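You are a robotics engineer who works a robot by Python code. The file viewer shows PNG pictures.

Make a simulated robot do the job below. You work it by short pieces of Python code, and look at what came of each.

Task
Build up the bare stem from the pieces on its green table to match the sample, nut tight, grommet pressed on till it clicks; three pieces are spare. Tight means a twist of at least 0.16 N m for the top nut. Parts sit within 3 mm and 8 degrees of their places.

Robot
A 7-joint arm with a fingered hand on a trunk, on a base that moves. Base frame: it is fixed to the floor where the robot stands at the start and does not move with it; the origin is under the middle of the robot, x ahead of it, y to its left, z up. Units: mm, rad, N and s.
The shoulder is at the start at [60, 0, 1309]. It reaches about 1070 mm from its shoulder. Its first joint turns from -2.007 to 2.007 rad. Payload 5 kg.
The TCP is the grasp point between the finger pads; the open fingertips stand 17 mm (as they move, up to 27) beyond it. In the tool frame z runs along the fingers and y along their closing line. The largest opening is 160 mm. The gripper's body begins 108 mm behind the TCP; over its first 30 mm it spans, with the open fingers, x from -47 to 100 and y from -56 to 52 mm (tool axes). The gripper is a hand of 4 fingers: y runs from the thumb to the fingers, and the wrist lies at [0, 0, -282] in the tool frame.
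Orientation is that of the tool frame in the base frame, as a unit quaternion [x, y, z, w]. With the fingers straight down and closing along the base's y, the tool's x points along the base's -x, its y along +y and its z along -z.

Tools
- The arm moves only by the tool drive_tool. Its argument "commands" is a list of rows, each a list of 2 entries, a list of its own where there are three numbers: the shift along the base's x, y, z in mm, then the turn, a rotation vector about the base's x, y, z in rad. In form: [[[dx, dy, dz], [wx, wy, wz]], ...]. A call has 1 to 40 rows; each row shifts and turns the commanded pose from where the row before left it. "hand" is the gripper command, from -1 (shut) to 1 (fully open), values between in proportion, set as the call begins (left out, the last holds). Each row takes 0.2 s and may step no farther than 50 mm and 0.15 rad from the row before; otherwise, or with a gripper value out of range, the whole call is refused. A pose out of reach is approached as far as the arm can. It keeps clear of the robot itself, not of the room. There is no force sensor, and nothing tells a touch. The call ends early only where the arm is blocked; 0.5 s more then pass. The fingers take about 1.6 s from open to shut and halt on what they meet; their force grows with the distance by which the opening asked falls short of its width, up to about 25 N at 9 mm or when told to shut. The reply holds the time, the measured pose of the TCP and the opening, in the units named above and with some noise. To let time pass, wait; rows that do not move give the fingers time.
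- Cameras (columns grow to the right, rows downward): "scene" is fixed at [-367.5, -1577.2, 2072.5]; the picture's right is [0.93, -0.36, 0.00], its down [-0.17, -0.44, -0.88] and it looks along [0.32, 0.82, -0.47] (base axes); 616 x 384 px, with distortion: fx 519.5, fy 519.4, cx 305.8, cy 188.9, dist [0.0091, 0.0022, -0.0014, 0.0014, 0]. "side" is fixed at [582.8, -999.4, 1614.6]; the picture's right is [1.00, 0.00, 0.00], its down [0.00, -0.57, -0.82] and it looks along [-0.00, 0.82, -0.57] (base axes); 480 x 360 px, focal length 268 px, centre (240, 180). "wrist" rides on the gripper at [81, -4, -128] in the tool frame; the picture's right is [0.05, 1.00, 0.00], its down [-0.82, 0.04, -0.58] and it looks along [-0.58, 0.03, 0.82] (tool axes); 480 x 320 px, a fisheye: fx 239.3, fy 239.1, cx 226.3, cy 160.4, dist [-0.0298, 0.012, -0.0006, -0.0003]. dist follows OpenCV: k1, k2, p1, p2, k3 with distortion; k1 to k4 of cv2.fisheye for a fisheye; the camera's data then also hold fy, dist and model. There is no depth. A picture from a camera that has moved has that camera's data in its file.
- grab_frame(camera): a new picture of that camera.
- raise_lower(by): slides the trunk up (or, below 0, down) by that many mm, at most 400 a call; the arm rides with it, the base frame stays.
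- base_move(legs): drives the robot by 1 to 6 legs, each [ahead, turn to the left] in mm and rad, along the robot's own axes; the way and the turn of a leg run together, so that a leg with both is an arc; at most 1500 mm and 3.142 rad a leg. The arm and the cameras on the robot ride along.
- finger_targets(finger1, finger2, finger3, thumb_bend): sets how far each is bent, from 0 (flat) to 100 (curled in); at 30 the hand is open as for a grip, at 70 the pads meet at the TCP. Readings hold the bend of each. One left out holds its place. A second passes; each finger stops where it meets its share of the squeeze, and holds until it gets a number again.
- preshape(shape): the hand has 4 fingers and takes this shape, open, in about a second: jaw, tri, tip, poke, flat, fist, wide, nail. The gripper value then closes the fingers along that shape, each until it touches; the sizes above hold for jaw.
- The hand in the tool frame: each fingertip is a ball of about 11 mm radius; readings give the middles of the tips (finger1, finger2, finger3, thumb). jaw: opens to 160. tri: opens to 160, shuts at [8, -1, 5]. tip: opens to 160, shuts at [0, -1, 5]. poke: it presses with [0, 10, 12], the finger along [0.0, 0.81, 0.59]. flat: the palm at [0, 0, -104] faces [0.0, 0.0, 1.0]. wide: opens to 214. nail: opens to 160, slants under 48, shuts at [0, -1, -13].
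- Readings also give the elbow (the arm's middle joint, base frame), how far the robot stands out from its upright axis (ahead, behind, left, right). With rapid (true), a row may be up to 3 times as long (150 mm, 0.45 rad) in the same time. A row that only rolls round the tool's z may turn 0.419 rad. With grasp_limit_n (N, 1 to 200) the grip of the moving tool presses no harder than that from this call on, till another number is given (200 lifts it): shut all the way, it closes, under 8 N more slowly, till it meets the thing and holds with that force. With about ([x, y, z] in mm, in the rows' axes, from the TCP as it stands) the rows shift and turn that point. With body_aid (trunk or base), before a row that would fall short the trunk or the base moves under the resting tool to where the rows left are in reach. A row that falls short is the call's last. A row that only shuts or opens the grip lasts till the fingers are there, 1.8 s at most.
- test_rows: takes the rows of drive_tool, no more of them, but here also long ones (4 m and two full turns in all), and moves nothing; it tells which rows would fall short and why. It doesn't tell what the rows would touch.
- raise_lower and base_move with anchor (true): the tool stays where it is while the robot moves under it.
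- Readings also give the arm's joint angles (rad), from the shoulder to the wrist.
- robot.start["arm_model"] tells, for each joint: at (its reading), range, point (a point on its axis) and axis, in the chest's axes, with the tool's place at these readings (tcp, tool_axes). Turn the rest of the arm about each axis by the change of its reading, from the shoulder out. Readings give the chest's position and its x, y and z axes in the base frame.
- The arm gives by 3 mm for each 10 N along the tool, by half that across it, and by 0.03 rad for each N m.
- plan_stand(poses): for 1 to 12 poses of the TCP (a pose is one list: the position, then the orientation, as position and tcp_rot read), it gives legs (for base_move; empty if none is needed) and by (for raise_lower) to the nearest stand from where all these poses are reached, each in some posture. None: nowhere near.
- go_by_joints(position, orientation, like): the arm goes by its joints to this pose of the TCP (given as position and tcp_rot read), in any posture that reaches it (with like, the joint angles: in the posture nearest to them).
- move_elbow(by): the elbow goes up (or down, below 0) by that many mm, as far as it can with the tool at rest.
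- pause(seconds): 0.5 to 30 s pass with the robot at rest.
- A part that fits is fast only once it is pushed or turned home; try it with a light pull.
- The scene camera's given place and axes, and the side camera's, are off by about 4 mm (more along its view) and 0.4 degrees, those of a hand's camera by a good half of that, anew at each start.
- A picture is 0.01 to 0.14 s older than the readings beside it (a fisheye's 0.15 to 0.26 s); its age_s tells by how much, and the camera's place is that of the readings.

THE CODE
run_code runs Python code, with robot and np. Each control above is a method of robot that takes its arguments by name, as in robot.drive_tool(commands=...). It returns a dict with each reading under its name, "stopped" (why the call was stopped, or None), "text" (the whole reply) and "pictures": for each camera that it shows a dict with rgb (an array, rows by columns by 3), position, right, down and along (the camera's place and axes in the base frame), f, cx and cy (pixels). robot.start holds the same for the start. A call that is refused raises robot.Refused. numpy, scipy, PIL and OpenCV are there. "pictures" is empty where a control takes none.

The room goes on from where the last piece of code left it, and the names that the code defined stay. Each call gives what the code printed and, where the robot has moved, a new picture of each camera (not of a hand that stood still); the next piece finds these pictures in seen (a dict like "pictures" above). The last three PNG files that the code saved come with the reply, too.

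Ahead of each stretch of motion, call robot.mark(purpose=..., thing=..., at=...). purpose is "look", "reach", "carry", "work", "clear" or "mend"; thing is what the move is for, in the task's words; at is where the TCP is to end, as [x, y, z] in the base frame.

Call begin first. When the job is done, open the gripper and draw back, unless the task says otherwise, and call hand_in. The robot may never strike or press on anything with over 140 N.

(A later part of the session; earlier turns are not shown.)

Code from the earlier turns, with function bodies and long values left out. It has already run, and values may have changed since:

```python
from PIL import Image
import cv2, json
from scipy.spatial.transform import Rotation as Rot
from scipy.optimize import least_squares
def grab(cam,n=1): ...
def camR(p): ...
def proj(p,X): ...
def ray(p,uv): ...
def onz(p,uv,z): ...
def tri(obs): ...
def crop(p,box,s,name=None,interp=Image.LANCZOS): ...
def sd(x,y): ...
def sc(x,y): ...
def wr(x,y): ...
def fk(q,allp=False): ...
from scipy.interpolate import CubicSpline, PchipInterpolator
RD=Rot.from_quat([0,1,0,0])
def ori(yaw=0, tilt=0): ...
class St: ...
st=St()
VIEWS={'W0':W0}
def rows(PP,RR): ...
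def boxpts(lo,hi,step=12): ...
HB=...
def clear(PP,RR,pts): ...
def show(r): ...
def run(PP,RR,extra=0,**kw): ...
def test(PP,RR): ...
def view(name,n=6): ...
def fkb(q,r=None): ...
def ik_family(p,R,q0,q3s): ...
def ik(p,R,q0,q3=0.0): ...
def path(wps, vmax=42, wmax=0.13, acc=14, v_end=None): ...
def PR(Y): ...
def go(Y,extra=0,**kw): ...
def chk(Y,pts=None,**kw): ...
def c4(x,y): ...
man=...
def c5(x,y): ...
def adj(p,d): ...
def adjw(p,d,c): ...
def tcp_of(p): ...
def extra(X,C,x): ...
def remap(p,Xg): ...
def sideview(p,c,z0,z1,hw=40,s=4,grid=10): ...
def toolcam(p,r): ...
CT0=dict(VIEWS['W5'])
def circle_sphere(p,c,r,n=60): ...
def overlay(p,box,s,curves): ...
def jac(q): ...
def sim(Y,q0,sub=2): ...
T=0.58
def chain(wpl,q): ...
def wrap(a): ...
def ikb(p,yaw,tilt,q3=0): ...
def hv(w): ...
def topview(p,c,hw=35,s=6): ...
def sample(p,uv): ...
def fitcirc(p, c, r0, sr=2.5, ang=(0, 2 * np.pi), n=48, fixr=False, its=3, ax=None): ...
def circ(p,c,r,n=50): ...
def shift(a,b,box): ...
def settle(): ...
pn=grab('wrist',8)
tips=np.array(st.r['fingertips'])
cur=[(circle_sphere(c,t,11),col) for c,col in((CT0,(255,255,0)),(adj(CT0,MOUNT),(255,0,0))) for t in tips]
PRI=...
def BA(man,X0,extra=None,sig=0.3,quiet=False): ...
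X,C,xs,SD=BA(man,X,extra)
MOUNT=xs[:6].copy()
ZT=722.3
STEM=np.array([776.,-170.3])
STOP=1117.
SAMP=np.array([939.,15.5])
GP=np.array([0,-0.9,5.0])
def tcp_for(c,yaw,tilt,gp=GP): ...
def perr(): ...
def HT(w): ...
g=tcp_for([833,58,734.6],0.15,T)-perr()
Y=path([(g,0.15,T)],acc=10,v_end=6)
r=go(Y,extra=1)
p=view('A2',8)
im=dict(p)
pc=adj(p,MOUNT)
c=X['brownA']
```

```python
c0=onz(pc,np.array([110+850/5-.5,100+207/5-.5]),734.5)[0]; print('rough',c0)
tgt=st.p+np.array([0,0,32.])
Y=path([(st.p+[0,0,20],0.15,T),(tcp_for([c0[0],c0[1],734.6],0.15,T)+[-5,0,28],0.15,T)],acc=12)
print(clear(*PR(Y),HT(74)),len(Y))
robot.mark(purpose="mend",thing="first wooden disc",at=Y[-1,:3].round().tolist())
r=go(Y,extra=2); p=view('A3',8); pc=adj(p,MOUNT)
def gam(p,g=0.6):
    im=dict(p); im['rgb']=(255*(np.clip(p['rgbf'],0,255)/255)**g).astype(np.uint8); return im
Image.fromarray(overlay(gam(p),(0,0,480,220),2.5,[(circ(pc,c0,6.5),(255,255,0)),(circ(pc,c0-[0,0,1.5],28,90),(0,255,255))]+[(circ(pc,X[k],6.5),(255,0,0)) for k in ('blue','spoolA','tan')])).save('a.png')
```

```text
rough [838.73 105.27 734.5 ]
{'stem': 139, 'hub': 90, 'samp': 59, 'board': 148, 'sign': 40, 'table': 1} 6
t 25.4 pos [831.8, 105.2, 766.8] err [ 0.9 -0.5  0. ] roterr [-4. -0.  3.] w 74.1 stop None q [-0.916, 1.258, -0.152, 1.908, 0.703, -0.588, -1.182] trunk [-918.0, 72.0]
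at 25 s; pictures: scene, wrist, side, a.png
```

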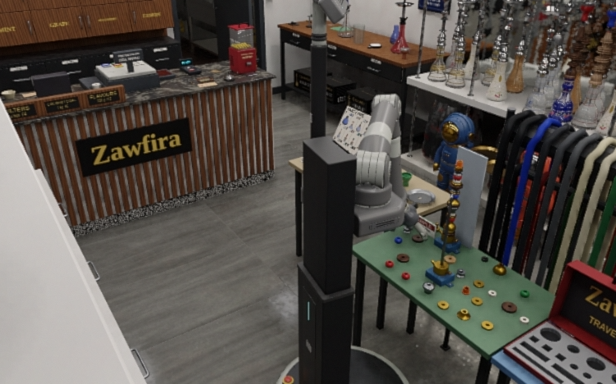

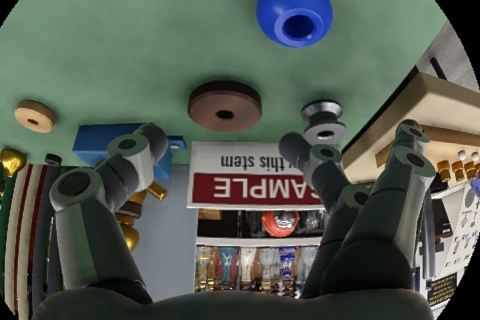

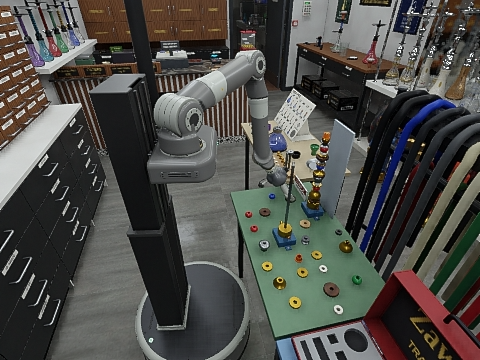

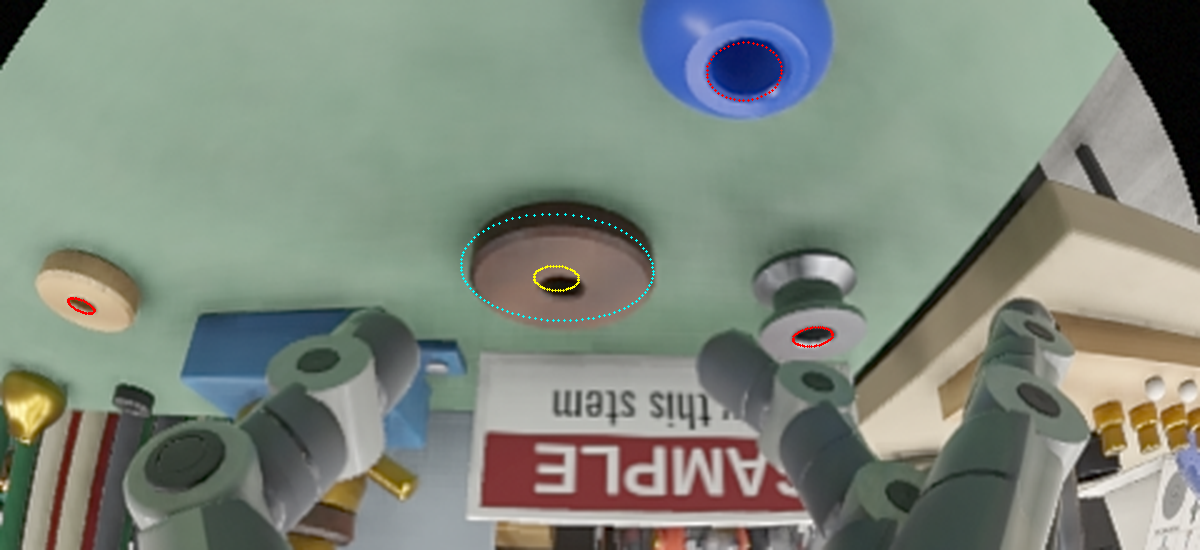

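```python
from scipy.spatial import cKDTree
PROF={'brown':[(26.3,0),(28,1.7),(28,10.3),(26.3,12)],
'gold':[(19.8,0),(20.8,1),(20.8,7),(19.8,8)],
'white':[(14.7,0),(15.2,0.5),(15.2,11.5),(14.7,12)]}
def axisR(a,b): return Rot.from_rotvec([a,b,0]).as_matrix()
def sil_pts(p,prof,c,Rm,sc=1.0,step=1.5):
    pr=np.array(prof,float); pr=pr*[sc,1]
    s=np.r_[0,np.cumsum(np.linalg.norm(np.diff(pr,axis=0),axis=1))]; u=np.unique(np.r_[s,np.arange(0,s[-1],1.0)]); pr=np.c_[np.interp(u,s,pr[:,0]),np.interp(u,s,pr[:,1])]
    t=np.linspace(0,2*np.pi,240,endpoint=False)
    M=np.stack([pr[:,0,None]*np.cos(t),pr[:,0,None]*np.sin(t),pr[:,1,None]+0*t],-1)
    uv=proj(p,M.reshape(-1,3)@Rm.T+c).reshape(len(pr),len(t),2); o=np.floor(uv.reshape(-1,2).min(0))-3; S=8
    sz=((uv.reshape(-1,2).max(0)-o+3)*S).astype(int); m=np.zeros((sz[1],sz[0]),np.uint8)
    for i in range(len(pr)-1): cv2.fillConvexPoly(m,cv2.convexHull(np.round((uv[i:i+2].reshape(-1,2)-o)*S).astype(np.int32)),1)
    cn=max(cv2.findContours(m,cv2.RETR_EXTERNAL,cv2.CHAIN_APPROX_NONE)[0],key=len)[:,0,:].astype(float)
    tg=np.roll(cn,-10,0)-np.roll(cn,10,0); nr=np.c_[-tg[:,1],tg[:,0]]; nr/=np.linalg.norm(nr,axis=1)[:,None]
    k=int(step*S); cn=cn[::k]/S+o; nr=nr[::k]
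    if ((cn-cn.mean(0))*nr).sum()<0: nr=-nr
    idx=cKDTree(uv.reshape(-1,2)).query(cn)[1]; Mo=M.reshape(-1,3)[idx]*[1/sc,1/sc,1]
    return Mo,nr
def ring_pts(p,r,z,c,Rm,sc=1.0,part='all',n=40):
    t=np.linspace(0,2*np.pi,n,endpoint=False); M=np.c_[r*np.cos(t),r*np.sin(t),z+0*t]; M2=np.c_[r*np.cos(t+.01),r*np.sin(t+.01),z+0*t]
    W=lambda A:(A*[sc,sc,1])@Rm.T+c
    tg=proj(p,W(M2))-proj(p,W(M)); nr=np.c_[-tg[:,1],tg[:,0]]; nr/=np.linalg.norm(nr,axis=1)[:,None]
    v=np.array(p['position'])-c; v=Rm.T@v; v=v[:2]/np.linalg.norm(v[:2]); d=np.cos(t)*v[0]+np.sin(t)*v[1]
    k={'all':d>-2,'near':d>0.3,'far':d<-0.3}[part]; return M[k],nr[k]
def edges(p,uv,nr,sr):
    d=np.linspace(-sr,sr,int(sr*8)+1); G=uv[:,None,:]+nr[:,None,:]*d[None,:,None]
    I=sample(p,G); g=np.linalg.norm(np.gradient(I,axis=1),axis=2)*4; g2=g*np.exp(-0.5*(d/(sr*0.9))**2)
    j=g2.argmax(1); off=np.zeros(len(uv)); gm=g[np.arange(len(uv)),j]
    for i in range(len(uv)):
        w=np.clip(g[i]-0.5*gm[i],0,None)*(abs(d-d[j[i]])<1.1); off[i]=(w*d).sum()/max(w.sum(),1e-9)
    return off,gm
def fitobj(p,prof,c,free='xy',rings=(),sc=1.0,tl=(0,0),excl=None,srs=(5,3,2,1.5),draw=None,pri=None,gmin=6):
    x=np.r_[np.array(c,float),tl,sc]; idx=[i for i,k in enumerate('xyzabs') if k in free]; x00=x.copy()
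    pri=np.array([30,30,30,0.3,0.3,0.2]) if pri is None else np.array(pri,float)
    W=lambda M,x:(M*[x[5],x[5],1])@axisR(x[3],x[4]).T+x[:3]
    for sr in srs:
        Rm=axisR(x[3],x[4]); L=[sil_pts(p,prof,x[:3],Rm,x[5])]+[ring_pts(p,a,b,x[:3],Rm,x[5],pt) for a,b,pt in rings]
        M=np.vstack([l[0] for l in L]); nr=np.vstack([l[1] for l in L]); uv=proj(p,W(M,x))
        ok=(uv[:,0]>3)&(uv[:,0]<476)&(uv[:,1]>2)&(uv[:,1]<317)
        if excl is not None: ok&=~excl(uv)
        M,nr,uv=M[ok],nr[ok],uv[ok]; off,gm=edges(p,uv,nr,sr); ok=gm>gmin; M,nr,uv,off,gm=M[ok],nr[ok],uv[ok],off[ok],gm[ok]
        e=uv+nr*off[:,None]; wt=np.minimum(gm/25,1)
        def f(y):
            xx=x.copy(); xx[idx]=y; return np.r_[((proj(p,W(M,xx))-e)*nr).sum(1)*wt/0.3,((xx-x00)/pri)[idx]*3]
        s=least_squares(f,x[idx],loss='cauchy',f_scale=max(1,sr/1.5),x_scale=np.array([1,1,1,.02,.02,.02])[idx]); x[idx]=s.x
    res=((proj(p,W(M,x))-e)*nr).sum(1)
    if draw:
        lo=np.maximum(uv.min(0)-14,0).astype(int); hi=np.minimum(uv.max(0)+14,[480,320]).astype(int); s_=max(2,int(min(1000/(hi[0]-lo[0]),700/(hi[1]-lo[1]))))
        Image.fromarray(overlay(gam(p),(*lo,*hi),s_,[(e,(255,0,0)),(proj(p,W(M,x)),(0,255,255))])).save(draw)
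    return x,round(float(np.median(abs(res))),2),len(res)
BR=[(28,10.3,'near')]
for v,c in (('A1',[832,58,722.5]),('A3',[843,107,722.5])):
    pc=adj(VIEWS[v],MOUNT)
    print(v,fitobj(pc,PROF['brown'],c,'xy',BR),fitobj(pc,PROF['brown'],c,'xyz',BR,draw='a.png' if v=='A3' else 'b.png'),fitobj(pc,PROF['brown'],c,'xyzab',BR))
```

```text
A1 (array([831.8 ,  57.41, 722.5 ,   0.  ,   0.  ,   1.  ]), 0.17, 136) (array([831.22,  57.32, 723.04,   0.  ,   0.  ,   1.  ]), 0.17, 136) (array([831.91,  57.36, 722.58,  -0.01,  -0.01,   1.  ]), 0.14, 135)
A3 (array([843.36, 107.62, 722.5 ,   0.  ,   0.  ,   1.  ]), 0.12, 143) (array([843.52, 107.65, 722.36,   0.  ,   0.  ,   1.  ]), 0.13, 143) (array([844.1 , 107.68, 722.02,  -0.  ,  -0.01,   1.  ]), 0.13, 142)
at 25 s; pictures: b.png, a.png
```

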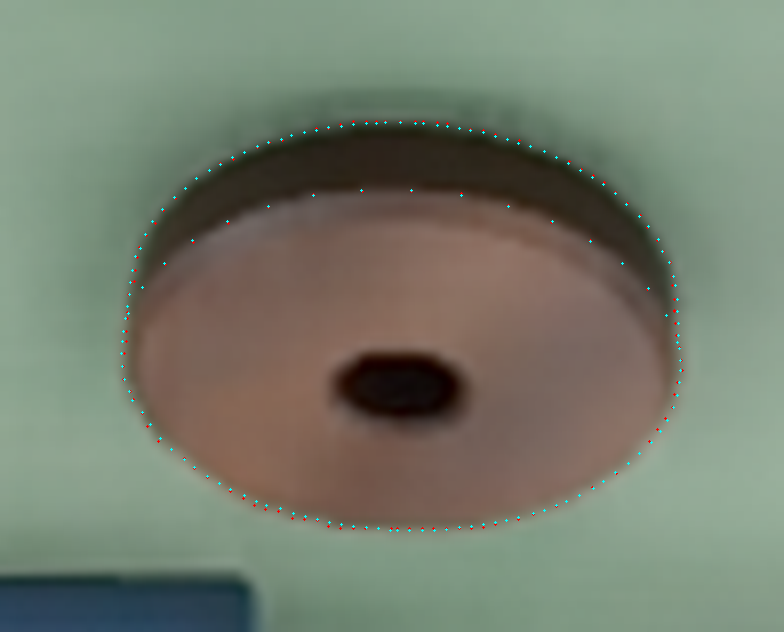

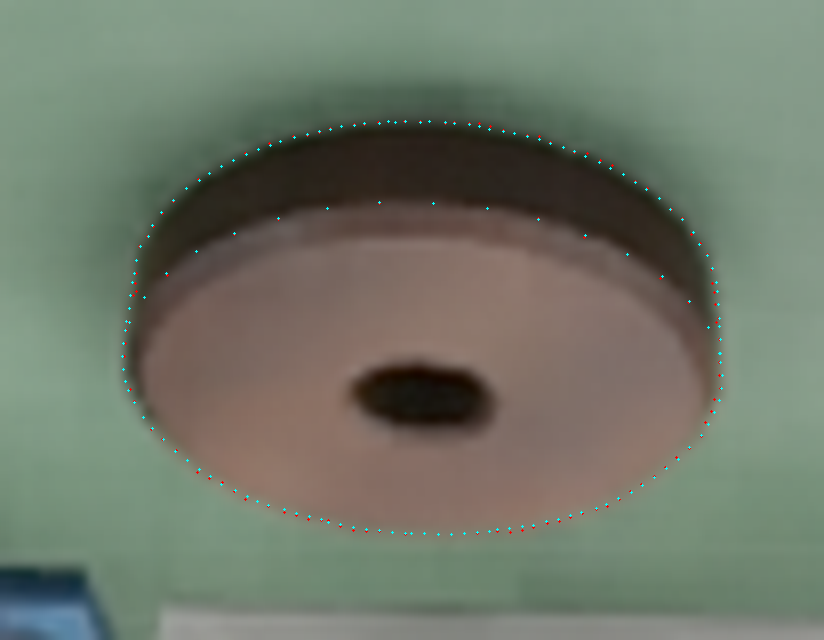

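```python
CT=adj(CT0,MOUNT)
def onx(uv,x):
    d=ray(CT,uv)[0]; o=np.array(CT['position']); return o+d*(x-o[0])/d[0]
for nm,uv,x in [('f2 dip',(327,152.5),11),('f2 pip',(362,198),11),('th ip',(127.5,144),12),('th mp',(70,186),15),('f1 dip',(413,131),41),('f1 pip',(414,158),41)]: print(nm,onx(uv,x))
print('jaw open: f1 dip',onx((376,115),41),'f1 pip',onx((395,150),41),'th ip',onx((84,142),12),'th mp',onx((78,183),15))
```

```text
f2 dip [ 11.    61.18 -18.41]
f2 pip [ 11.    67.5  -57.27]
th ip [ 12.   -54.74 -21.1 ]
th mp [ 15.   -70.08 -62.16]
f1 dip [ 41.   103.86 -36.52]
f1 pip [ 41.    79.85 -64.69]
jaw open: f1 dip [ 41.    83.49 -22.7 ] f1 pip [ 41.    71.04 -59.62] th ip [ 12.   -85.58 -20.21] th mp [ 15.   -66.66 -59.62]
at 25 s; pictures: none, as the robot has not moved
```

```python
def HT(w):
    def seg(a,b,r=11):
        a=np.array(a,float);b=np.array(b,float); c=a+np.linspace(0,1,max(2,int(np.linalg.norm(b-a)/8)+1))[:,None]*(b-a)
        o=np.array([[i,j,k] for i in(-1,0,1) for j in(-1,0,1) for k in(-1,0,1) if (i,j,k)!=(0,0,0)],float); o*=r/np.linalg.norm(o,axis=1)[:,None]
        return (c[:,None]+o).reshape(-1,3)
    h=w/2+11; f=[[0,h,6],[0,30+0.66*h,-18],[0,60+0.16*h,-57],[0,48,-104]]; t=[[0,-h,4],[0,-(20+0.73*h),-21],[0,-70,-62],[0,-45,-105]]
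    L=[HB]+[seg(f[i],f[i+1],(11,12,13)[i]) for i in range(3)]+[seg(t[i],t[i+1],(11,14,17)[i]) for i in range(3)]
    for x in(30,-30): L+=[seg([x,125,-15],[x,80,-65],11),seg([x,80,-65],[x,48,-104],13)]
    return np.vstack(L)
DIM={'brown':(28,12),'gold':(21,8),'white':(15.3,12),'red':(17.5,24),'blue':(17.5,24),'green':(17.5,24),'spool':(18,22),'cbell':(24,38),'gbell':(25,22),'onion':(28,47),'tan':(25,12),'black':(14,10),'nut':(16,40),'grommet':(15,24)}
LOC={k:X[k][:2].copy() for k in X if k not in('tip','screwL','screwR','sscrewL','sscrewR')}
LOC['brownA']=np.array([843.4,107.6])
LOC['black']=onz(C['W3'],c4(393,481),731)[0][:2]; LOC['grommet']=onz(C['W2'],c4(431,298),744)[0][:2]
print({k:v.round(1).tolist() for k,v in LOC.items()})
def dim(k): return DIM[k if k in DIM else k[:-1]]
st.stack=786.
NV=np.array([0.977,0.213]);TV=np.array([-0.213,0.977])
def clear(PP,RR,pts,skip=(),lim=25):
    out={}
    for p,R in zip(PP,RR):
        Xh=R.apply(pts)+p
        def cyl(c,r,zt): return np.hypot(np.maximum(np.linalg.norm(Xh[:,:2]-c,axis=1)-r,0),np.maximum(Xh[:,2]-zt,0)).min()
        def box(c,a,b,zt):
            d=Xh[:,:2]-c; return np.sqrt(np.maximum(abs(d@NV)-a,0)**2+np.maximum(abs(d@TV)-b,0)**2+np.maximum(Xh[:,2]-zt,0)**2).min()
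        D=dict(stem=cyl(STEM,5,STOP),stack=cyl(STEM,28,st.stack),hub=min(box(STEM,36,46,752),box(STEM,8,62,790),cyl(STEM,31,786)),samp=cyl(SAMP,30,1152),sbase=min(box(SAMP,36,46,752),box(SAMP,8,62,790)),
               board=box(BOARD,4,77,1168),sign=box(SIGN,5,78,794),table=Xh[:,2].min()-ZT)
        if Xh[:,2].min()<ZT+80:
            for k,c in LOC.items():
                if k not in skip and np.linalg.norm(c-p[:2])<280: D[k]=cyl(c,dim(k)[0],ZT+dim(k)[1])
        for k,v in D.items(): out[k]=min(out.get(k,1e9),round(float(v)))
    return {k:v for k,v in out.items() if v<lim and k not in skip}
bl=tri([(C['W3'],c4(897,1020)),(C['D0'],(220+578/5-.5,110+45/5-.5))]); br=tri([(C['W3'],c4(495,1058)),(C['D0'],(220+675/5-.5,110+118/5-.5))]); print(bl,br)
sl=tri([(C['W3'],c4(975,412)),(C['W5'],(1205/3-.5,257/3-.5))]); sr_=tri([(C['W3'],c4(743,420)),(C['W5'],(879/3-.5,186/3-.5))]); print(sl,sr_)
BOARD=(bl[0]+br[0])[:2]/2; SIGN=(sl[0]+sr_[0])[:2]/2
for yaw in (0.15,0.3,0.45,0.6):
    Y=path([(tcp_for([844,107.7,734.8],yaw,T),yaw,T)]); print(yaw,clear(*PR(Y),HT(74)))
```

```text
{'blue': [747.9, 121.0], 'brownA': [843.4, 107.6], 'brownB': [701.7, -0.7], 'brownC': [915.1, -423.7], 'cbell': [682.6, -227.6], 'gbell': [730.4, -394.0], 'goldA': [898.3, -263.8], 'goldB': [823.8, -349.0], 'goldC': [689.8, -321.0], 'goldD': [775.5, -472.7], 'green': [1019.5, -385.2], 'nut': [965.4, 144.9], 'onion': [1028.1, -229.0], 'redA': [620.7, -24.6], 'redB': [643.8, -120.2], 'spoolA': [832.6, 186.5], 'spoolB': [866.0, -186.8], 'tan': [884.7, -83.5], 'whiteA': [907.0, -334.3], 'whiteB': [917.9, -500.3], 'black': [1025.1, -134.0], 'grommet': [818.1, -283.6]}
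(array([ 990.15,  101.28, 1173.42]), [array([0.2 , 1.12]), array([-0.23,  0.36])]) (array([1025.46,  -41.1 , 1171.75]), [array([0.07, 0.6 ]), array([-0.15,  0.2 ])])
(array([885.89, 243.81, 790.29]), [array([ 0., -0.]), array([-0.01,  0.  ])]) (array([921.66,  87.84, 791.37]), [array([ 0.12, -0.04]), array([-0.3 , -0.01])])
0.15 {'table': 1, 'brownA': 8, 'spoolA': 0}
0.3 {'table': 1, 'brownA': 8, 'spoolA': 1}
0.45 {'sbase': 22, 'table': 1, 'blue': 22, 'brownA': 8, 'spoolA': 6}
0.6 {'sbase': 18, 'table': 1, 'blue': 13, 'brownA': 8, 'spoolA': 8}
at 25 s; pictures: none, as the robot has not moved
```

```python
g=tcp_for([844,107.7,734.7],0.55,T)-perr()*0.7
Y=path([(g+[-2,0,19],0.45,T),(g,0.55,T)],acc=12,v_end=6)
print(clear(*PR(Y),HT(74)),len(Y))
robot.mark(purpose="reach",thing="first wooden disc",at=g.round().tolist())
r=go(Y,extra=2); print(r['fingertips']); p=view('A4',8); pc=adj(p,MOUNT)
print(fitobj(pc,PROF['brown'],[843.4,107.6,722.4],'xyz',BR,draw='a.png'))
def toolpose(p):
    R=Rot.from_matrix(camR(p).T@camR(CT0)); return np.array(p['position'])-R.apply(CT0['position']),R
tp,tR=toolpose(p); print('tips',tR.apply(np.array(r['fingertips']))+tp)
```

```text
{'sbase': 21, 'table': 1, 'blue': 17, 'brownA': 8, 'spoolA': 9} 9
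t 27.5 pos [840.3, 107.1, 738.8] err [-0.3 -0.3 -0.1] roterr [-5.  1. -4.] w 74.4 stop None q [-0.702, 1.311, -0.086, 1.897, 0.239, -0.735, -1.229] trunk [-918.0, 72.0]
[[30.2, 125.4, -15.1], [-0.3, 47.7, 7.0], [-30.0, 122.7, -12.2], [-0.4, -49.6, 3.5]]
(array([842.41, 107.19, 723.06,   0.  ,   0.  ,   1.  ]), 0.2, 156)
tips [[745.42 197.23 735.96]
 [817.98 150.45 734.22]
 [791.27 222.12 766.26]
 [867.05  66.43 737.5 ]]
at 28 s; pictures: scene, wrist, side, a.png
```

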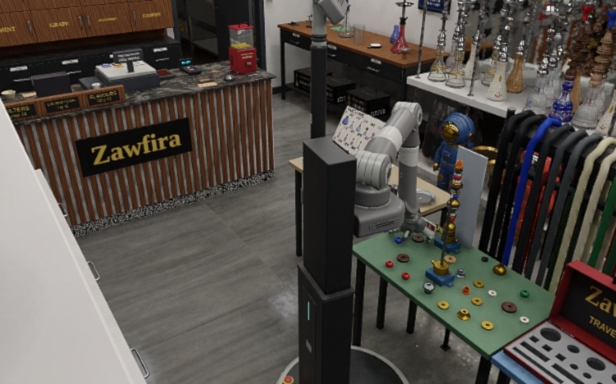

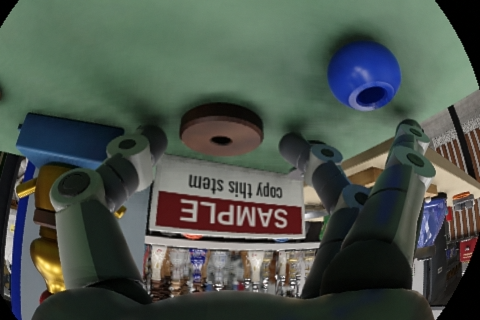

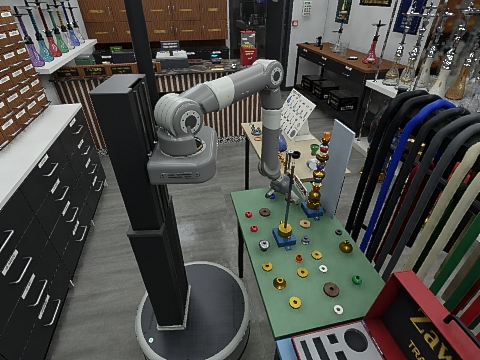

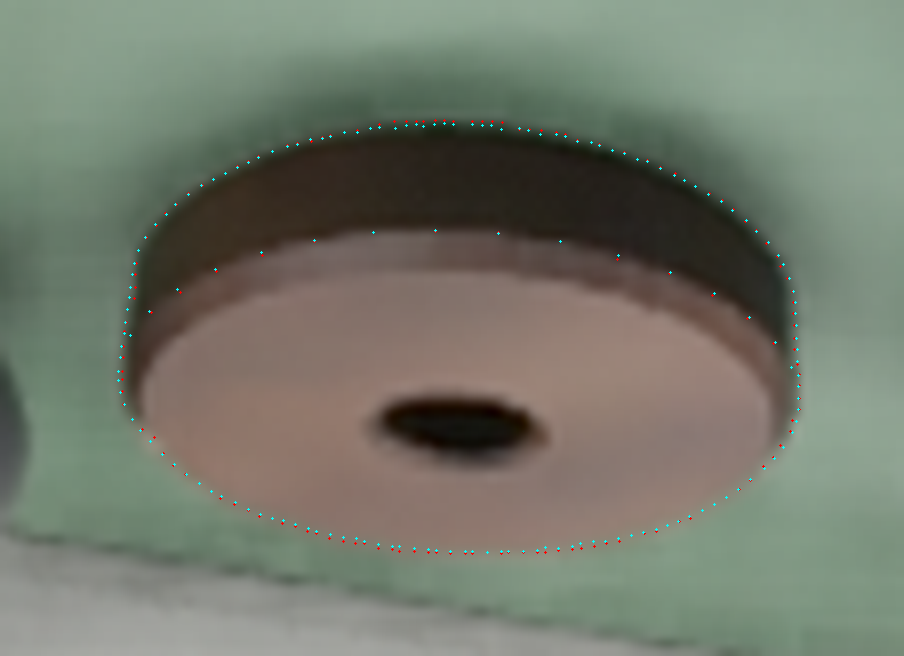

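```python
st.roll=0.
def ori(yaw=0,tilt=0,roll=0): return Rot.from_rotvec([0,0,yaw])*Rot.from_rotvec([roll,0,0])*Rot.from_rotvec([0,-tilt,0])*RD
def path(wps,vmax=42,wmax=0.13,acc=14,v_end=None):
    Y=[np.r_[st.p,st.yaw,st.tilt,st.roll]]
    for w in wps: Y.append(np.r_[np.array(w[0],float),w[1],w[2],w[3] if len(w)>3 else Y[-1][5]])
    Y=np.array(Y)
    D=np.diff(Y,axis=0); d=np.maximum(np.maximum(np.linalg.norm(D[:,:3],axis=1),np.linalg.norm(D[:,3:],axis=1)*vmax/wmax*0.5),1e-3)
    s=np.r_[0,np.cumsum(d)]; f=PchipInterpolator(s,Y)
    u=np.linspace(0,s[-1],800); D=np.diff(f(u),axis=0)
    dl=np.maximum(np.linalg.norm(D[:,:3],axis=1),np.linalg.norm(D[:,3:],axis=1)*vmax/wmax)+1e-9
    L=np.r_[0,np.cumsum(dl)]; a_end=acc if v_end is None else v_end
    v=np.minimum(vmax,np.minimum(np.sqrt(2*acc*(L[:-1]+dl/2)),np.sqrt(2*a_end*(L[-1]-L[:-1]-dl/2))))
    TT=np.r_[0,np.cumsum(dl/v)]; n=max(1,int(np.ceil(TT[-1])))
    return f(np.interp(np.linspace(0,TT[-1],n+1),TT,u))
def PR(Y): return Y[:,:3],Rot.concatenate([ori(*y[3:]) for y in Y])
def go(Y,extra=0,**kw):
    r=run(*PR(Y),extra=extra,**kw); st.yaw,st.tilt,st.roll=Y[-1,3:]; return r
def chk(Y,w=60,skip=(),**kw):
    print('clear',clear(*PR(Y),HT(w),skip)); return test(*PR(Y))
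def tcp_for(c,yaw,tilt,roll=None,gp=GP): return np.array(c,float)-ori(yaw,tilt,RO if roll is None else roll).apply(gp)
def hold(n=1,**kw):
    r=robot.drive_tool(commands=[[[0,0,0],[0,0,0]]]*n,**kw); st.r=r; show(r); return r
RO=0.035
Y=path([(st.p+[0,-0.5,-1.4],0.55,T,RO)],acc=30); print(len(Y))
r=go(Y,extra=3,hand=-1,grasp_limit_n=12); print(r['fingertips'],r['bend'])
p=view('A5',6); crop(gam(p),(110,80,350,200),5,'a.png')
```

```text
3
t 29.0 pos [842.8, 104.7, 741.5] err [ 2.2 -2.2  4. ] roterr [-13. -13.   1.] w 51.0 stop None q [-0.67, 1.312, -0.073, 1.901, 0.206, -0.756, -1.215] trunk [-918.0, 72.0]
[[30.2, 125.4, -15.1], [-0.2, 30.2, 6.9], [-30.6, 121.1, -12.0], [0.8, -46.4, 3.9]] [1.0, 60.0, 3.0, 54.0]
at 29 s; pictures: scene, wrist, side, a.png
```

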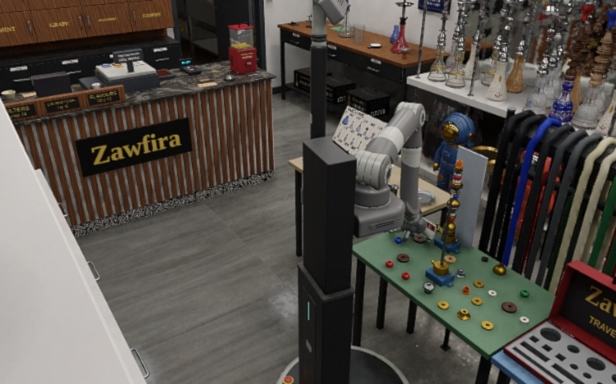

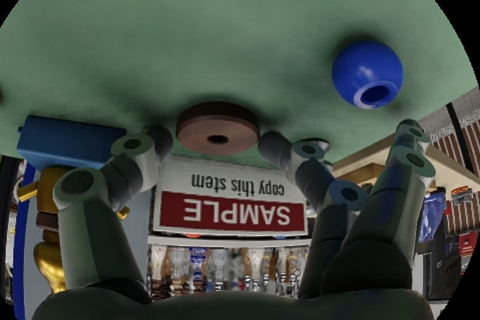

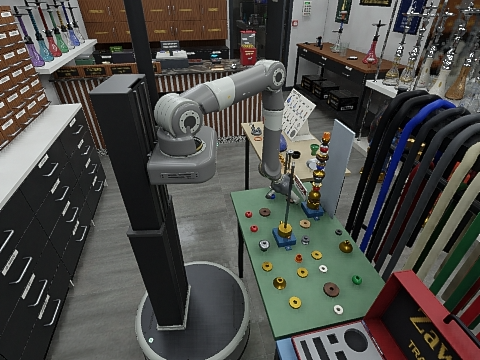

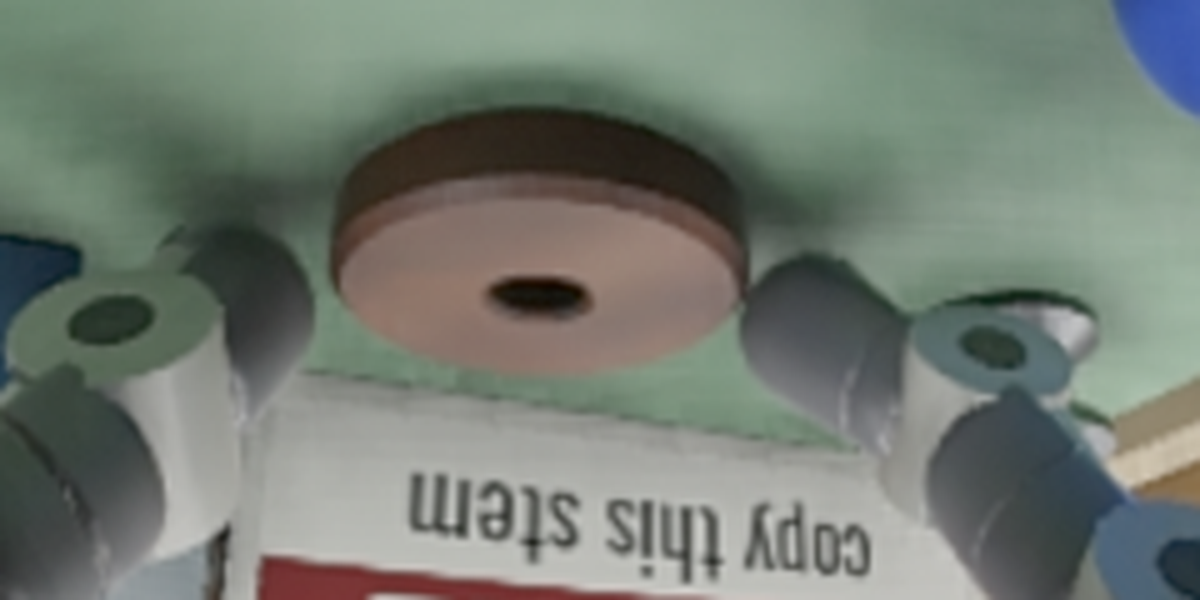

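```python
RO=0.0
robot.mark(purpose="reach",thing="first wooden disc",at=[840,107,739])
Y=path([(st.p+[0,0.5,1.7],0.55,T,0.0)],acc=30)
r=go(Y,extra=3); print(r['fingertips'],r['bend'])
p=view('A5',6); crop(gam(p),(110,80,350,200),5,'a.png'); print(fitobj(adj(p,MOUNT),PROF['brown'],[843.4,107.6,722.4],'xyzab',BR))
```

```text
t 30.3 pos [841.1, 109.0, 742.5] err [0.5 1.6 3.3] roterr [3. 1. 1.] w 45.0 stop None q [-0.693, 1.306, -0.082, 1.901, 0.225, -0.738, -1.225] trunk [-918.0, 72.0]
[[29.7, 110.9, -5.1], [-0.5, 24.3, 5.1], [-30.2, 115.7, -7.5], [1.3, -42.1, 3.9]] [14.0, 64.0, 9.0, 55.0]
(array([834.75,  98.63, 728.51,   0.  ,   0.04,   1.  ]), 0.66, 140)
at 30 s; pictures: scene, wrist, side, a.png
```

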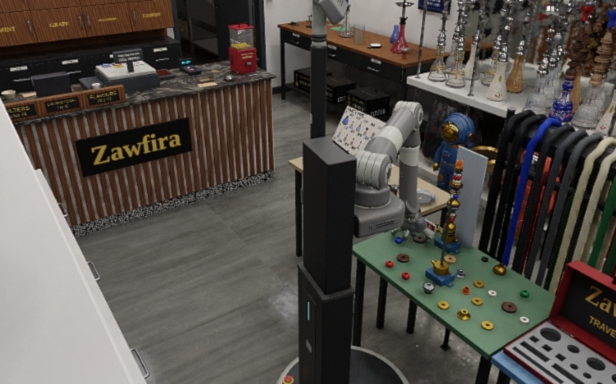

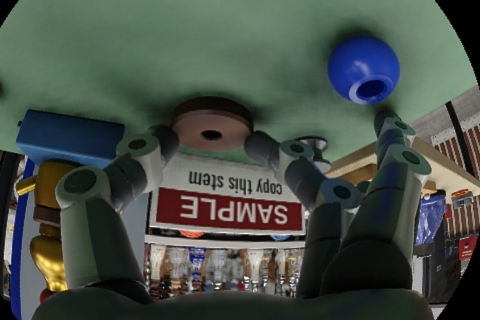

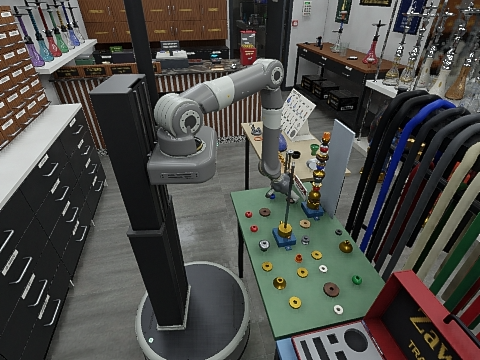

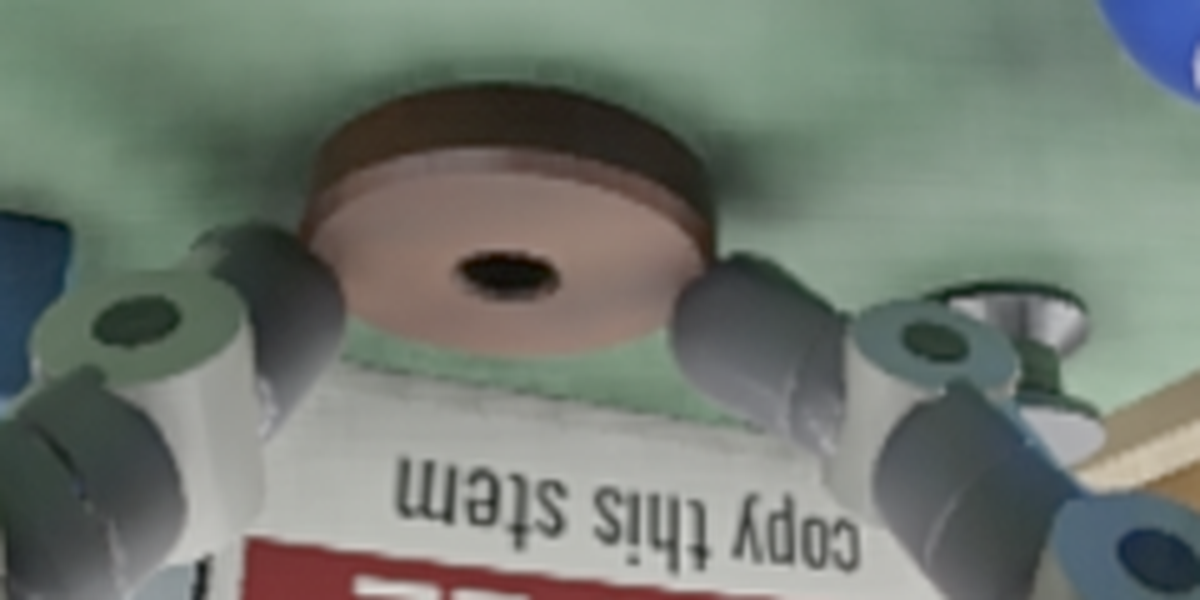

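```python
robot.mark(purpose="mend",thing="first wooden disc",at=[842,104,736])
r=hold(2,hand=hv(74)); r=settle(); show(r); print(r['fingertips'],r['bend'])
p=view('A6',8)
def extra(X,C,x):
    r=[]
    for g in (['goldA','goldB','goldC','goldD'],['brownA','brownB','brownC'],['whiteA','whiteB'],['spoolA','spoolB'],['redA','redB','blue','green'],['screwL','screwR','sscrewL','sscrewR']):
        z=np.array([X[k][2] for k in g]); r+=list((z-z.mean())/0.2)
    r.append((X['brownA'][2]-732)/0.7)
    return r
# add settled close views
for v in ('A3','A4'):
    pc=adj(VIEWS[v],MOUNT); x,_,_=fitobj(pc,PROF['brown'],[843,107.4,722.7],'xyz',BR); man[v]={'brownA2':proj(pc,x[:3]+[0,0,12])[0]}
    for k in ('blue','tan','spoolA'):
        uv=proj(pc,X[k])[0]
        if (v,k) in(('A4','tan'),('A4','spoolA')): continue
        c,r_,e=fitcirc(pc,X[k],6.5,sr=2); man[v][k]=proj(pc,c)[0]; print(v,k,c-X[k],r_,e)
ex0=extra
def extra(X,C,x): return ex0(X,C,x)+[(X['brownA2'][2]-X['brownA'][2])/0.15]
X['brownA2']=np.array([843,107.4,734.7])
X,C,xs,SD=BA(man,X,extra); MOUNT=xs[:6].copy(); CT=adj(CT0,MOUNT)
for k in ['brownA2','tip','blue','goldC','screwL','whiteA','spoolA']: print(k,X[k].round(1),SD[k].round(1))
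pc=adj(p,MOUNT); x,e,n=fitobj(pc,PROF['brown'],[845,102,720],'xy',BR,srs=(8,5,3,2),draw='a.png'); print(x,e,n,fitobj(pc,PROF['brown'],x[:3],'xyz',BR))
tips=np.array(st.r['fingertips'])
Image.fromarray(overlay(gam(p),(110,80,350,200),5,[(circle_sphere(CT,t,11),(255,0,0)) for t in tips])).save('b.png')
```

```text
t 31.8 pos [840.5, 107.9, 740.2] err [-0.1  0.5  1. ] roterr [-2.  2.  1.] w 74.9 stop None q [-0.695, 1.311, -0.084, 1.897, 0.227, -0.737, -1.227] trunk [-918.0, 72.0]
t 32.3 pos [840.5, 107.9, 740.2] err [-0.1  0.5  1. ] roterr [-2.  2.  1.] w 74.2 stop None q [-0.695, 1.311, -0.084, 1.897, 0.227, -0.738, -1.227] trunk [-918.0, 72.0]
[[30.8, 125.5, -14.4], [0.3, 46.9, 5.5], [-30.1, 124.4, -14.9], [-0.7, -50.9, 3.8]] [2.0, 52.0, 2.0, 51.0]
A3 blue [-0.7 -0.1  0. ] 6.900309509967218 0.7168592935371052
A3 tan [-1.17  1.07  0.  ] 6.499707996019993 0.2952803763703506
A3 spoolA [-1.61 -0.38  0.  ] 6.166127401419775 0.6322236698911523
A4 blue [-1.28  1.59  0.  ] 7.608201285307716 0.42703131106835024
mount [ 0.25 -2.32 -1.77] [ 8.21 -1.26  4.12] sd [1.07 0.82 1.02] [1.57 1.12 1.52]
W2 0.17; W3 0.15; W0 0.2; W1 0.24; W5 0.23; D0 0.1; S0 0.16; A1 0.19; A3 0.07; A4 0.08; 
brownA2 [843.3 106.  732.5] [1.  1.1 0.7]
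tip [ 773.  -172.1 1117.1] [1.1 1.2 1.6]
blue [745.9 119.  744.5] [1.  1.  0.8]
goldC [ 688.2 -322.8  729. ] [1.3 1.2 1. ]
screwL [ 760.8 -116.2  727.6] [1.1 1.1 0.9]
whiteA [ 905.7 -336.2  731.7] [1.4 1.3 1.1]
spoolA [831.7 185.5 741.8] [1.1 1.2 0.9]
[847.82  99.42 720.     0.     0.     1.  ] 0.35 155 (array([846.28,  98.49, 721.39,   0.  ,   0.  ,   1.  ]), 0.27, 157)
at 32 s; pictures: scene, wrist, side, a.png, b.png
```

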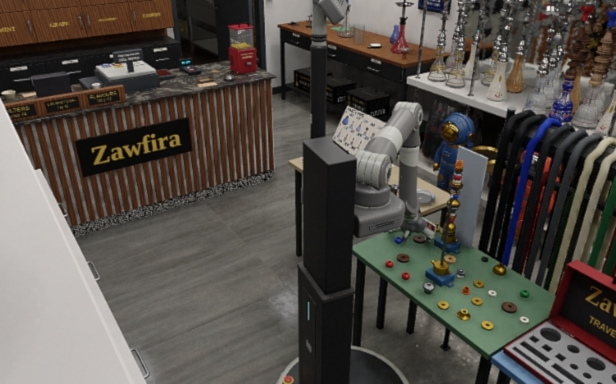

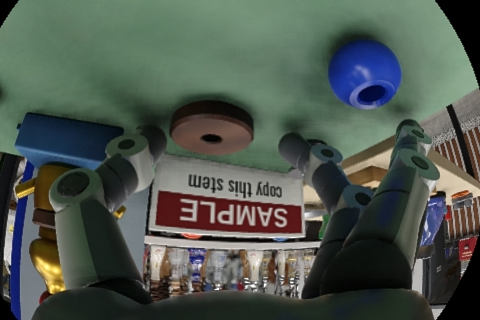

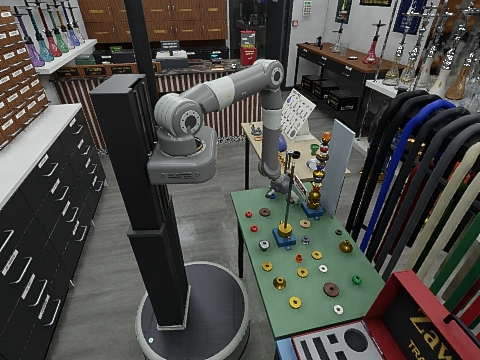

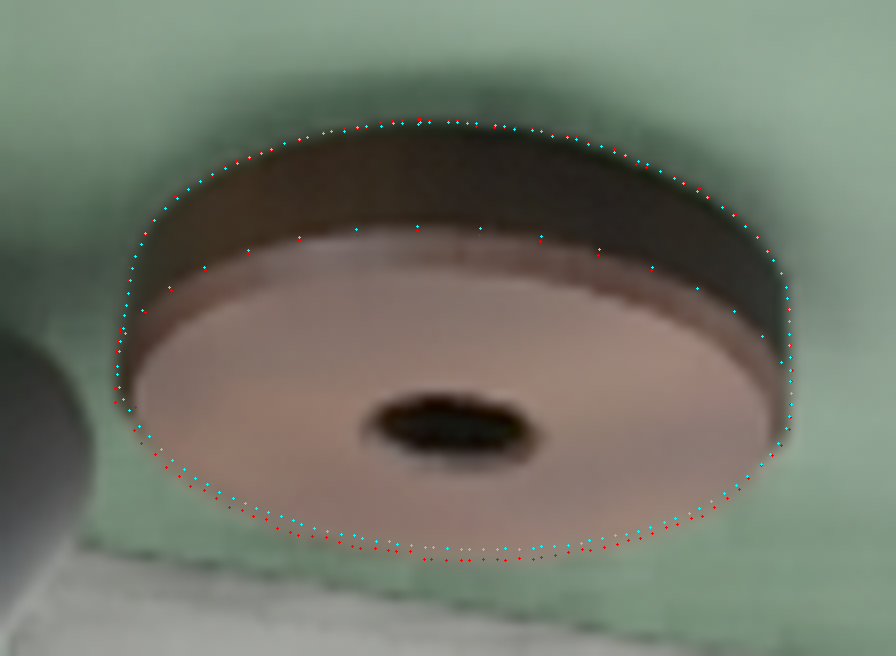

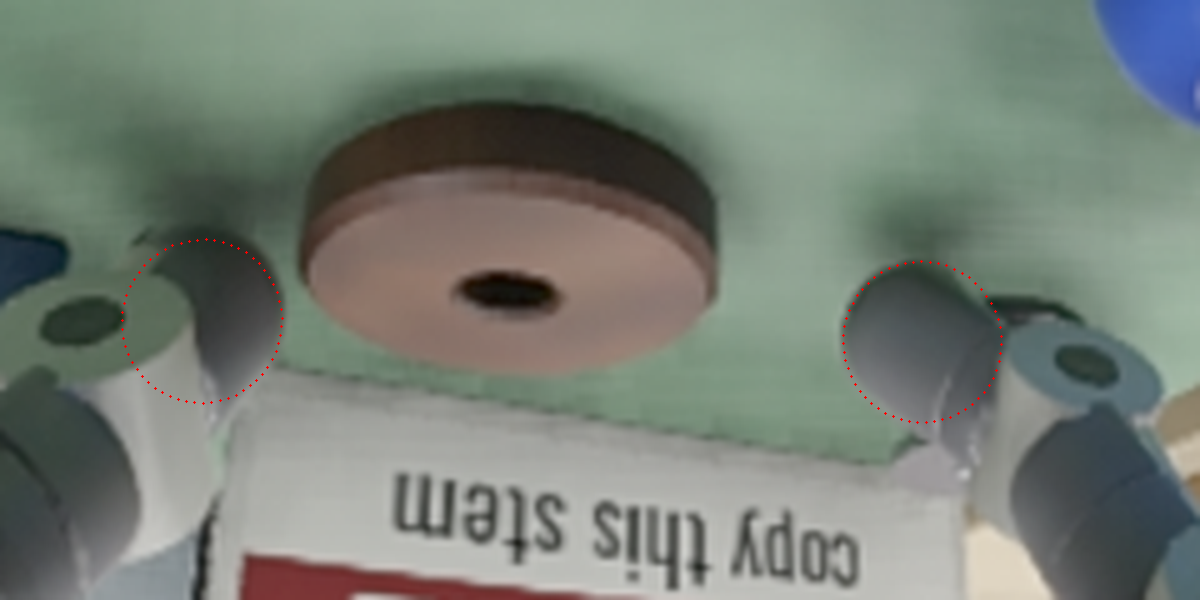

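```python
ZT=720.3; RO=0.03
for k in LOC:
    if k in X and k!='brownA': LOC[k]=X[k][:2].copy()
LOC['brownA']=np.array([846.8,98.8]); LOC['black']+=[-1.5,-2]; LOC['grommet']+=[-1.5,-2]; STEM=X['tip'][:2].copy(); STOP=X['tip'][2]; SAMP=(X['sscrewL']+X['sscrewR'])[:2]/2
g=tcp_for([846.8,98.8,731.7],0.55,T)
Y=path([(st.p+(g-st.p)*[1,1,0.3],0.55,T,RO),(g,0.55,T,RO)],acc=20,v_end=8); print(clear(*PR(Y),HT(74)),len(Y))
robot.mark(purpose="reach",thing="first wooden disc",at=g.round().tolist())
r=go(Y,extra=1)
def tipsw(r=None):
    r=r or st.r; return Rot.from_quat(r['tcp_rot']).apply(np.array(r['fingertips']))+np.array(r['position'])
print(tipsw())
r=robot.finger_targets(finger1=0,finger2=70,finger3=0,thumb_bend=70); st.r=r; show(r); print(r['fingertips'],r['bend']); print(tipsw())
p=view('A7',6); crop(gam(p),(110,80,350,200),5,'a.png')
```

```text
{'sbase': 12, 'table': 0, 'blue': 14, 'brownA': 2, 'spoolA': 9} 4
t 33.6 pos [843.6, 99.2, 739.3] err [-0.5  1.2  3.4] roterr [-13.  -8.   4.] w 72.9 stop None q [-0.658, 1.312, -0.077, 1.902, 0.187, -0.756, -1.213] trunk [-918.0, 72.0]
[[748.91 188.26 736.32]
 [821.24 140.59 735.23]
 [792.84 213.56 770.09]
 [871.24  59.58 734.71]]
t 34.9 pos [845.3, 96.1, 741.0] err [ 1.2 -1.9  5.1] roterr [-10.  -7.   0.] w 159.9 stop None q [-0.651, 1.311, -0.077, 1.906, 0.18, -0.756, -1.21] trunk [-918.0, 72.0]
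[[30.5, 125.8, -15.8], [0.0, 39.1, 8.8], [-30.9, 125.0, -15.0], [-0.2, -45.3, 5.2]] [0.0, 55.0, 0.0, 55.0]
[[750.35 185.48 739.74]
 [828.89 132.05 734.34]
 [795.22 211.39 772.71]
 [871.52  59.14 735.95]]
at 35 s; pictures: scene, wrist, side, a.png
```

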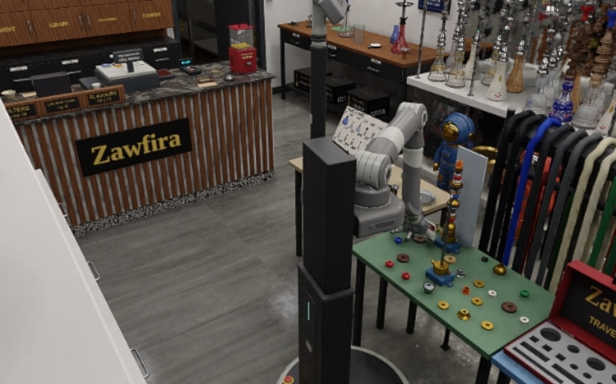

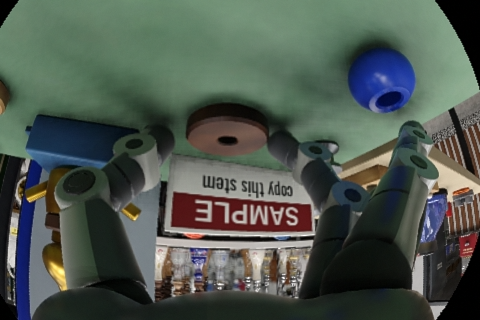

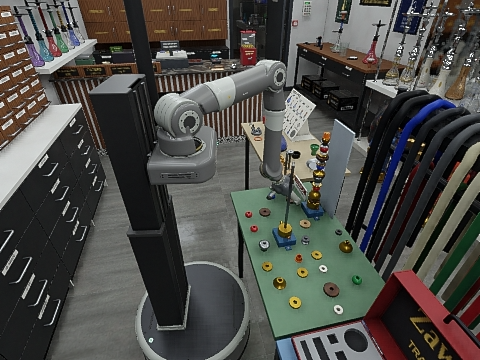

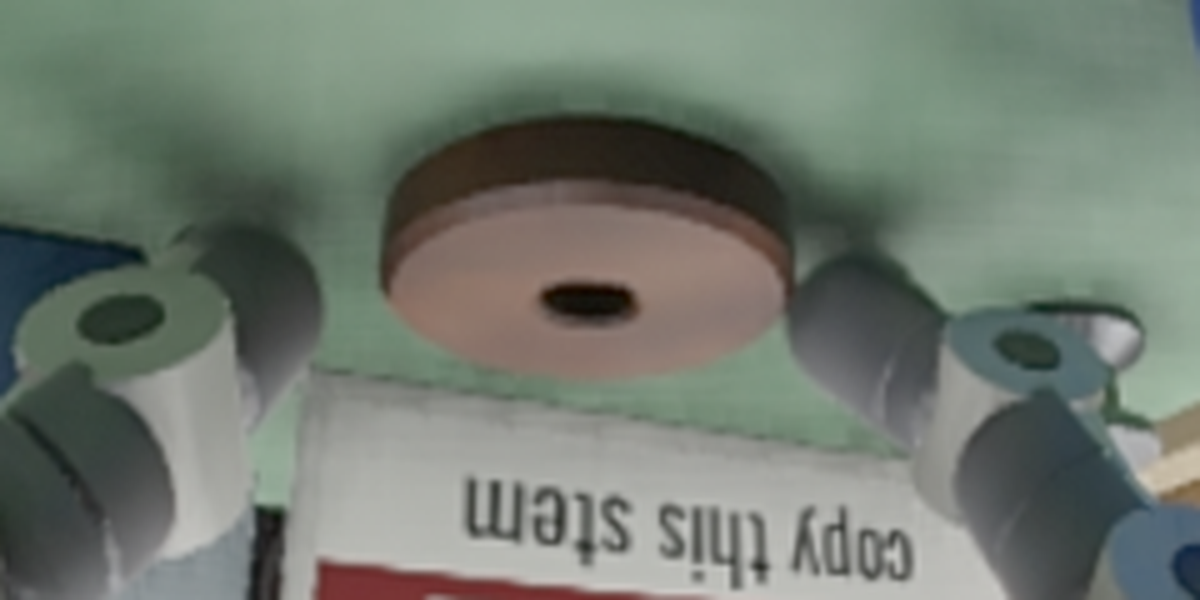

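```python
robot.mark(purpose="reach",thing="first wooden disc",at=[844,98,741])
Y=path([(st.p+[0,0,4.6],0.55,T,0.01)],acc=30)
r=go(Y,extra=3); print(r['fingertips'],r['bend']); print(tipsw())
p=view('A8',6); crop(gam(p),(110,80,350,200),5,'a.png')
```

```text
t 36.2 pos [843.9, 98.1, 742.3] err [-0.2  0.1  1.8] roterr [ 1. -2.  3.] w 153.7 stop None q [-0.663, 1.306, -0.082, 1.911, 0.192, -0.756, -1.213] trunk [-918.0, 72.0]
[[30.5, 125.8, -15.8], [0.3, 34.7, 10.6], [-30.5, 127.2, -16.5], [-0.3, -36.4, 4.7]] [0.0, 57.0, 0.0, 58.0]
[[748.76 187.26 739.98]
 [830.39 130.64 733.63]
 [791.23 214.7  774.14]
 [865.4   68.64 738.17]]
at 36 s; pictures: scene, wrist, side, a.png
```

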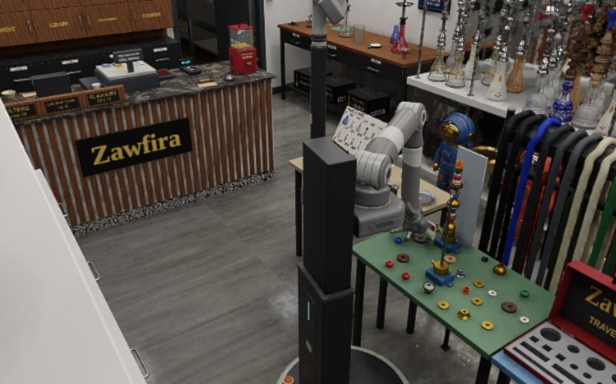

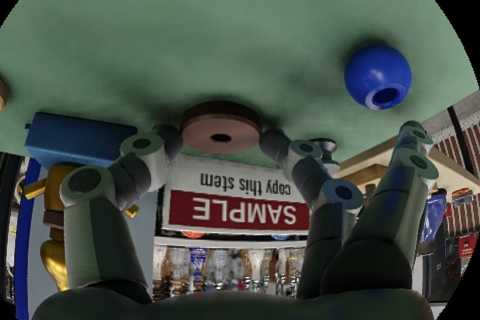

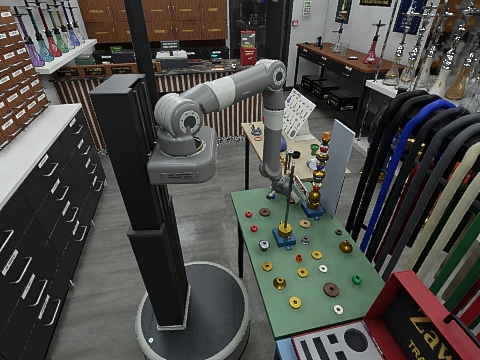

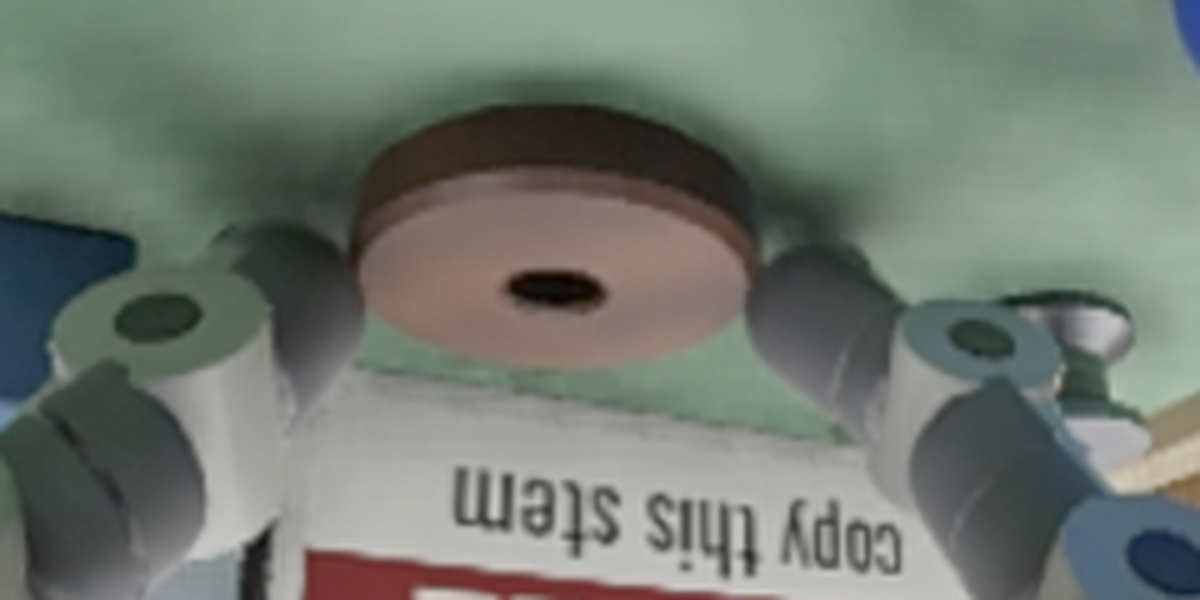

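```python
x,e,n=fitobj(adj(VIEWS['A8'],MOUNT),PROF['brown'],[846,99,721],'xyz',BR); print(x,e)
LOC['brownA']=x[:2].copy()+[0.5,0.3]
for yaw in (0.3,0.45,0.55,0.7,0.9):
    Y=path([(tcp_for([*LOC['brownA'],737],(0.55+yaw)/2,0.3),(0.55+yaw)/2,0.3,0),(np.r_[LOC['brownA'],741.],yaw,0,0)]); print(yaw,clear(*PR(Y),HT(72),lim=30)); test(*PR(Y))
```

```text
[848.65  94.64 720.8    0.     0.     1.  ] 0.22
0.3 {'samp': 10, 'sbase': 12, 'table': 4, 'blue': 16, 'brownA': 5, 'spoolA': 10}
8 rows: every row is in reach
0.45 {'samp': 13, 'sbase': 9, 'table': 4, 'blue': 16, 'brownA': 5, 'spoolA': 12}
8 rows: every row is in reach
0.55 {'samp': 9, 'sbase': 4, 'table': 4, 'blue': 16, 'brownA': 5, 'spoolA': 14}
8 rows: every row is in reach
0.7 {'samp': 5, 'sbase': 2, 'table': 4, 'blue': 16, 'brownA': 5, 'spoolA': 18}
8 rows: every row is in reach
0.9 {'samp': 3, 'sbase': 1, 'sign': 22, 'table': 4, 'blue': 9, 'brownA': 5, 'spoolA': 18}
9 rows: every row is in reach
at 36 s; pictures: scene, wrist, side
```

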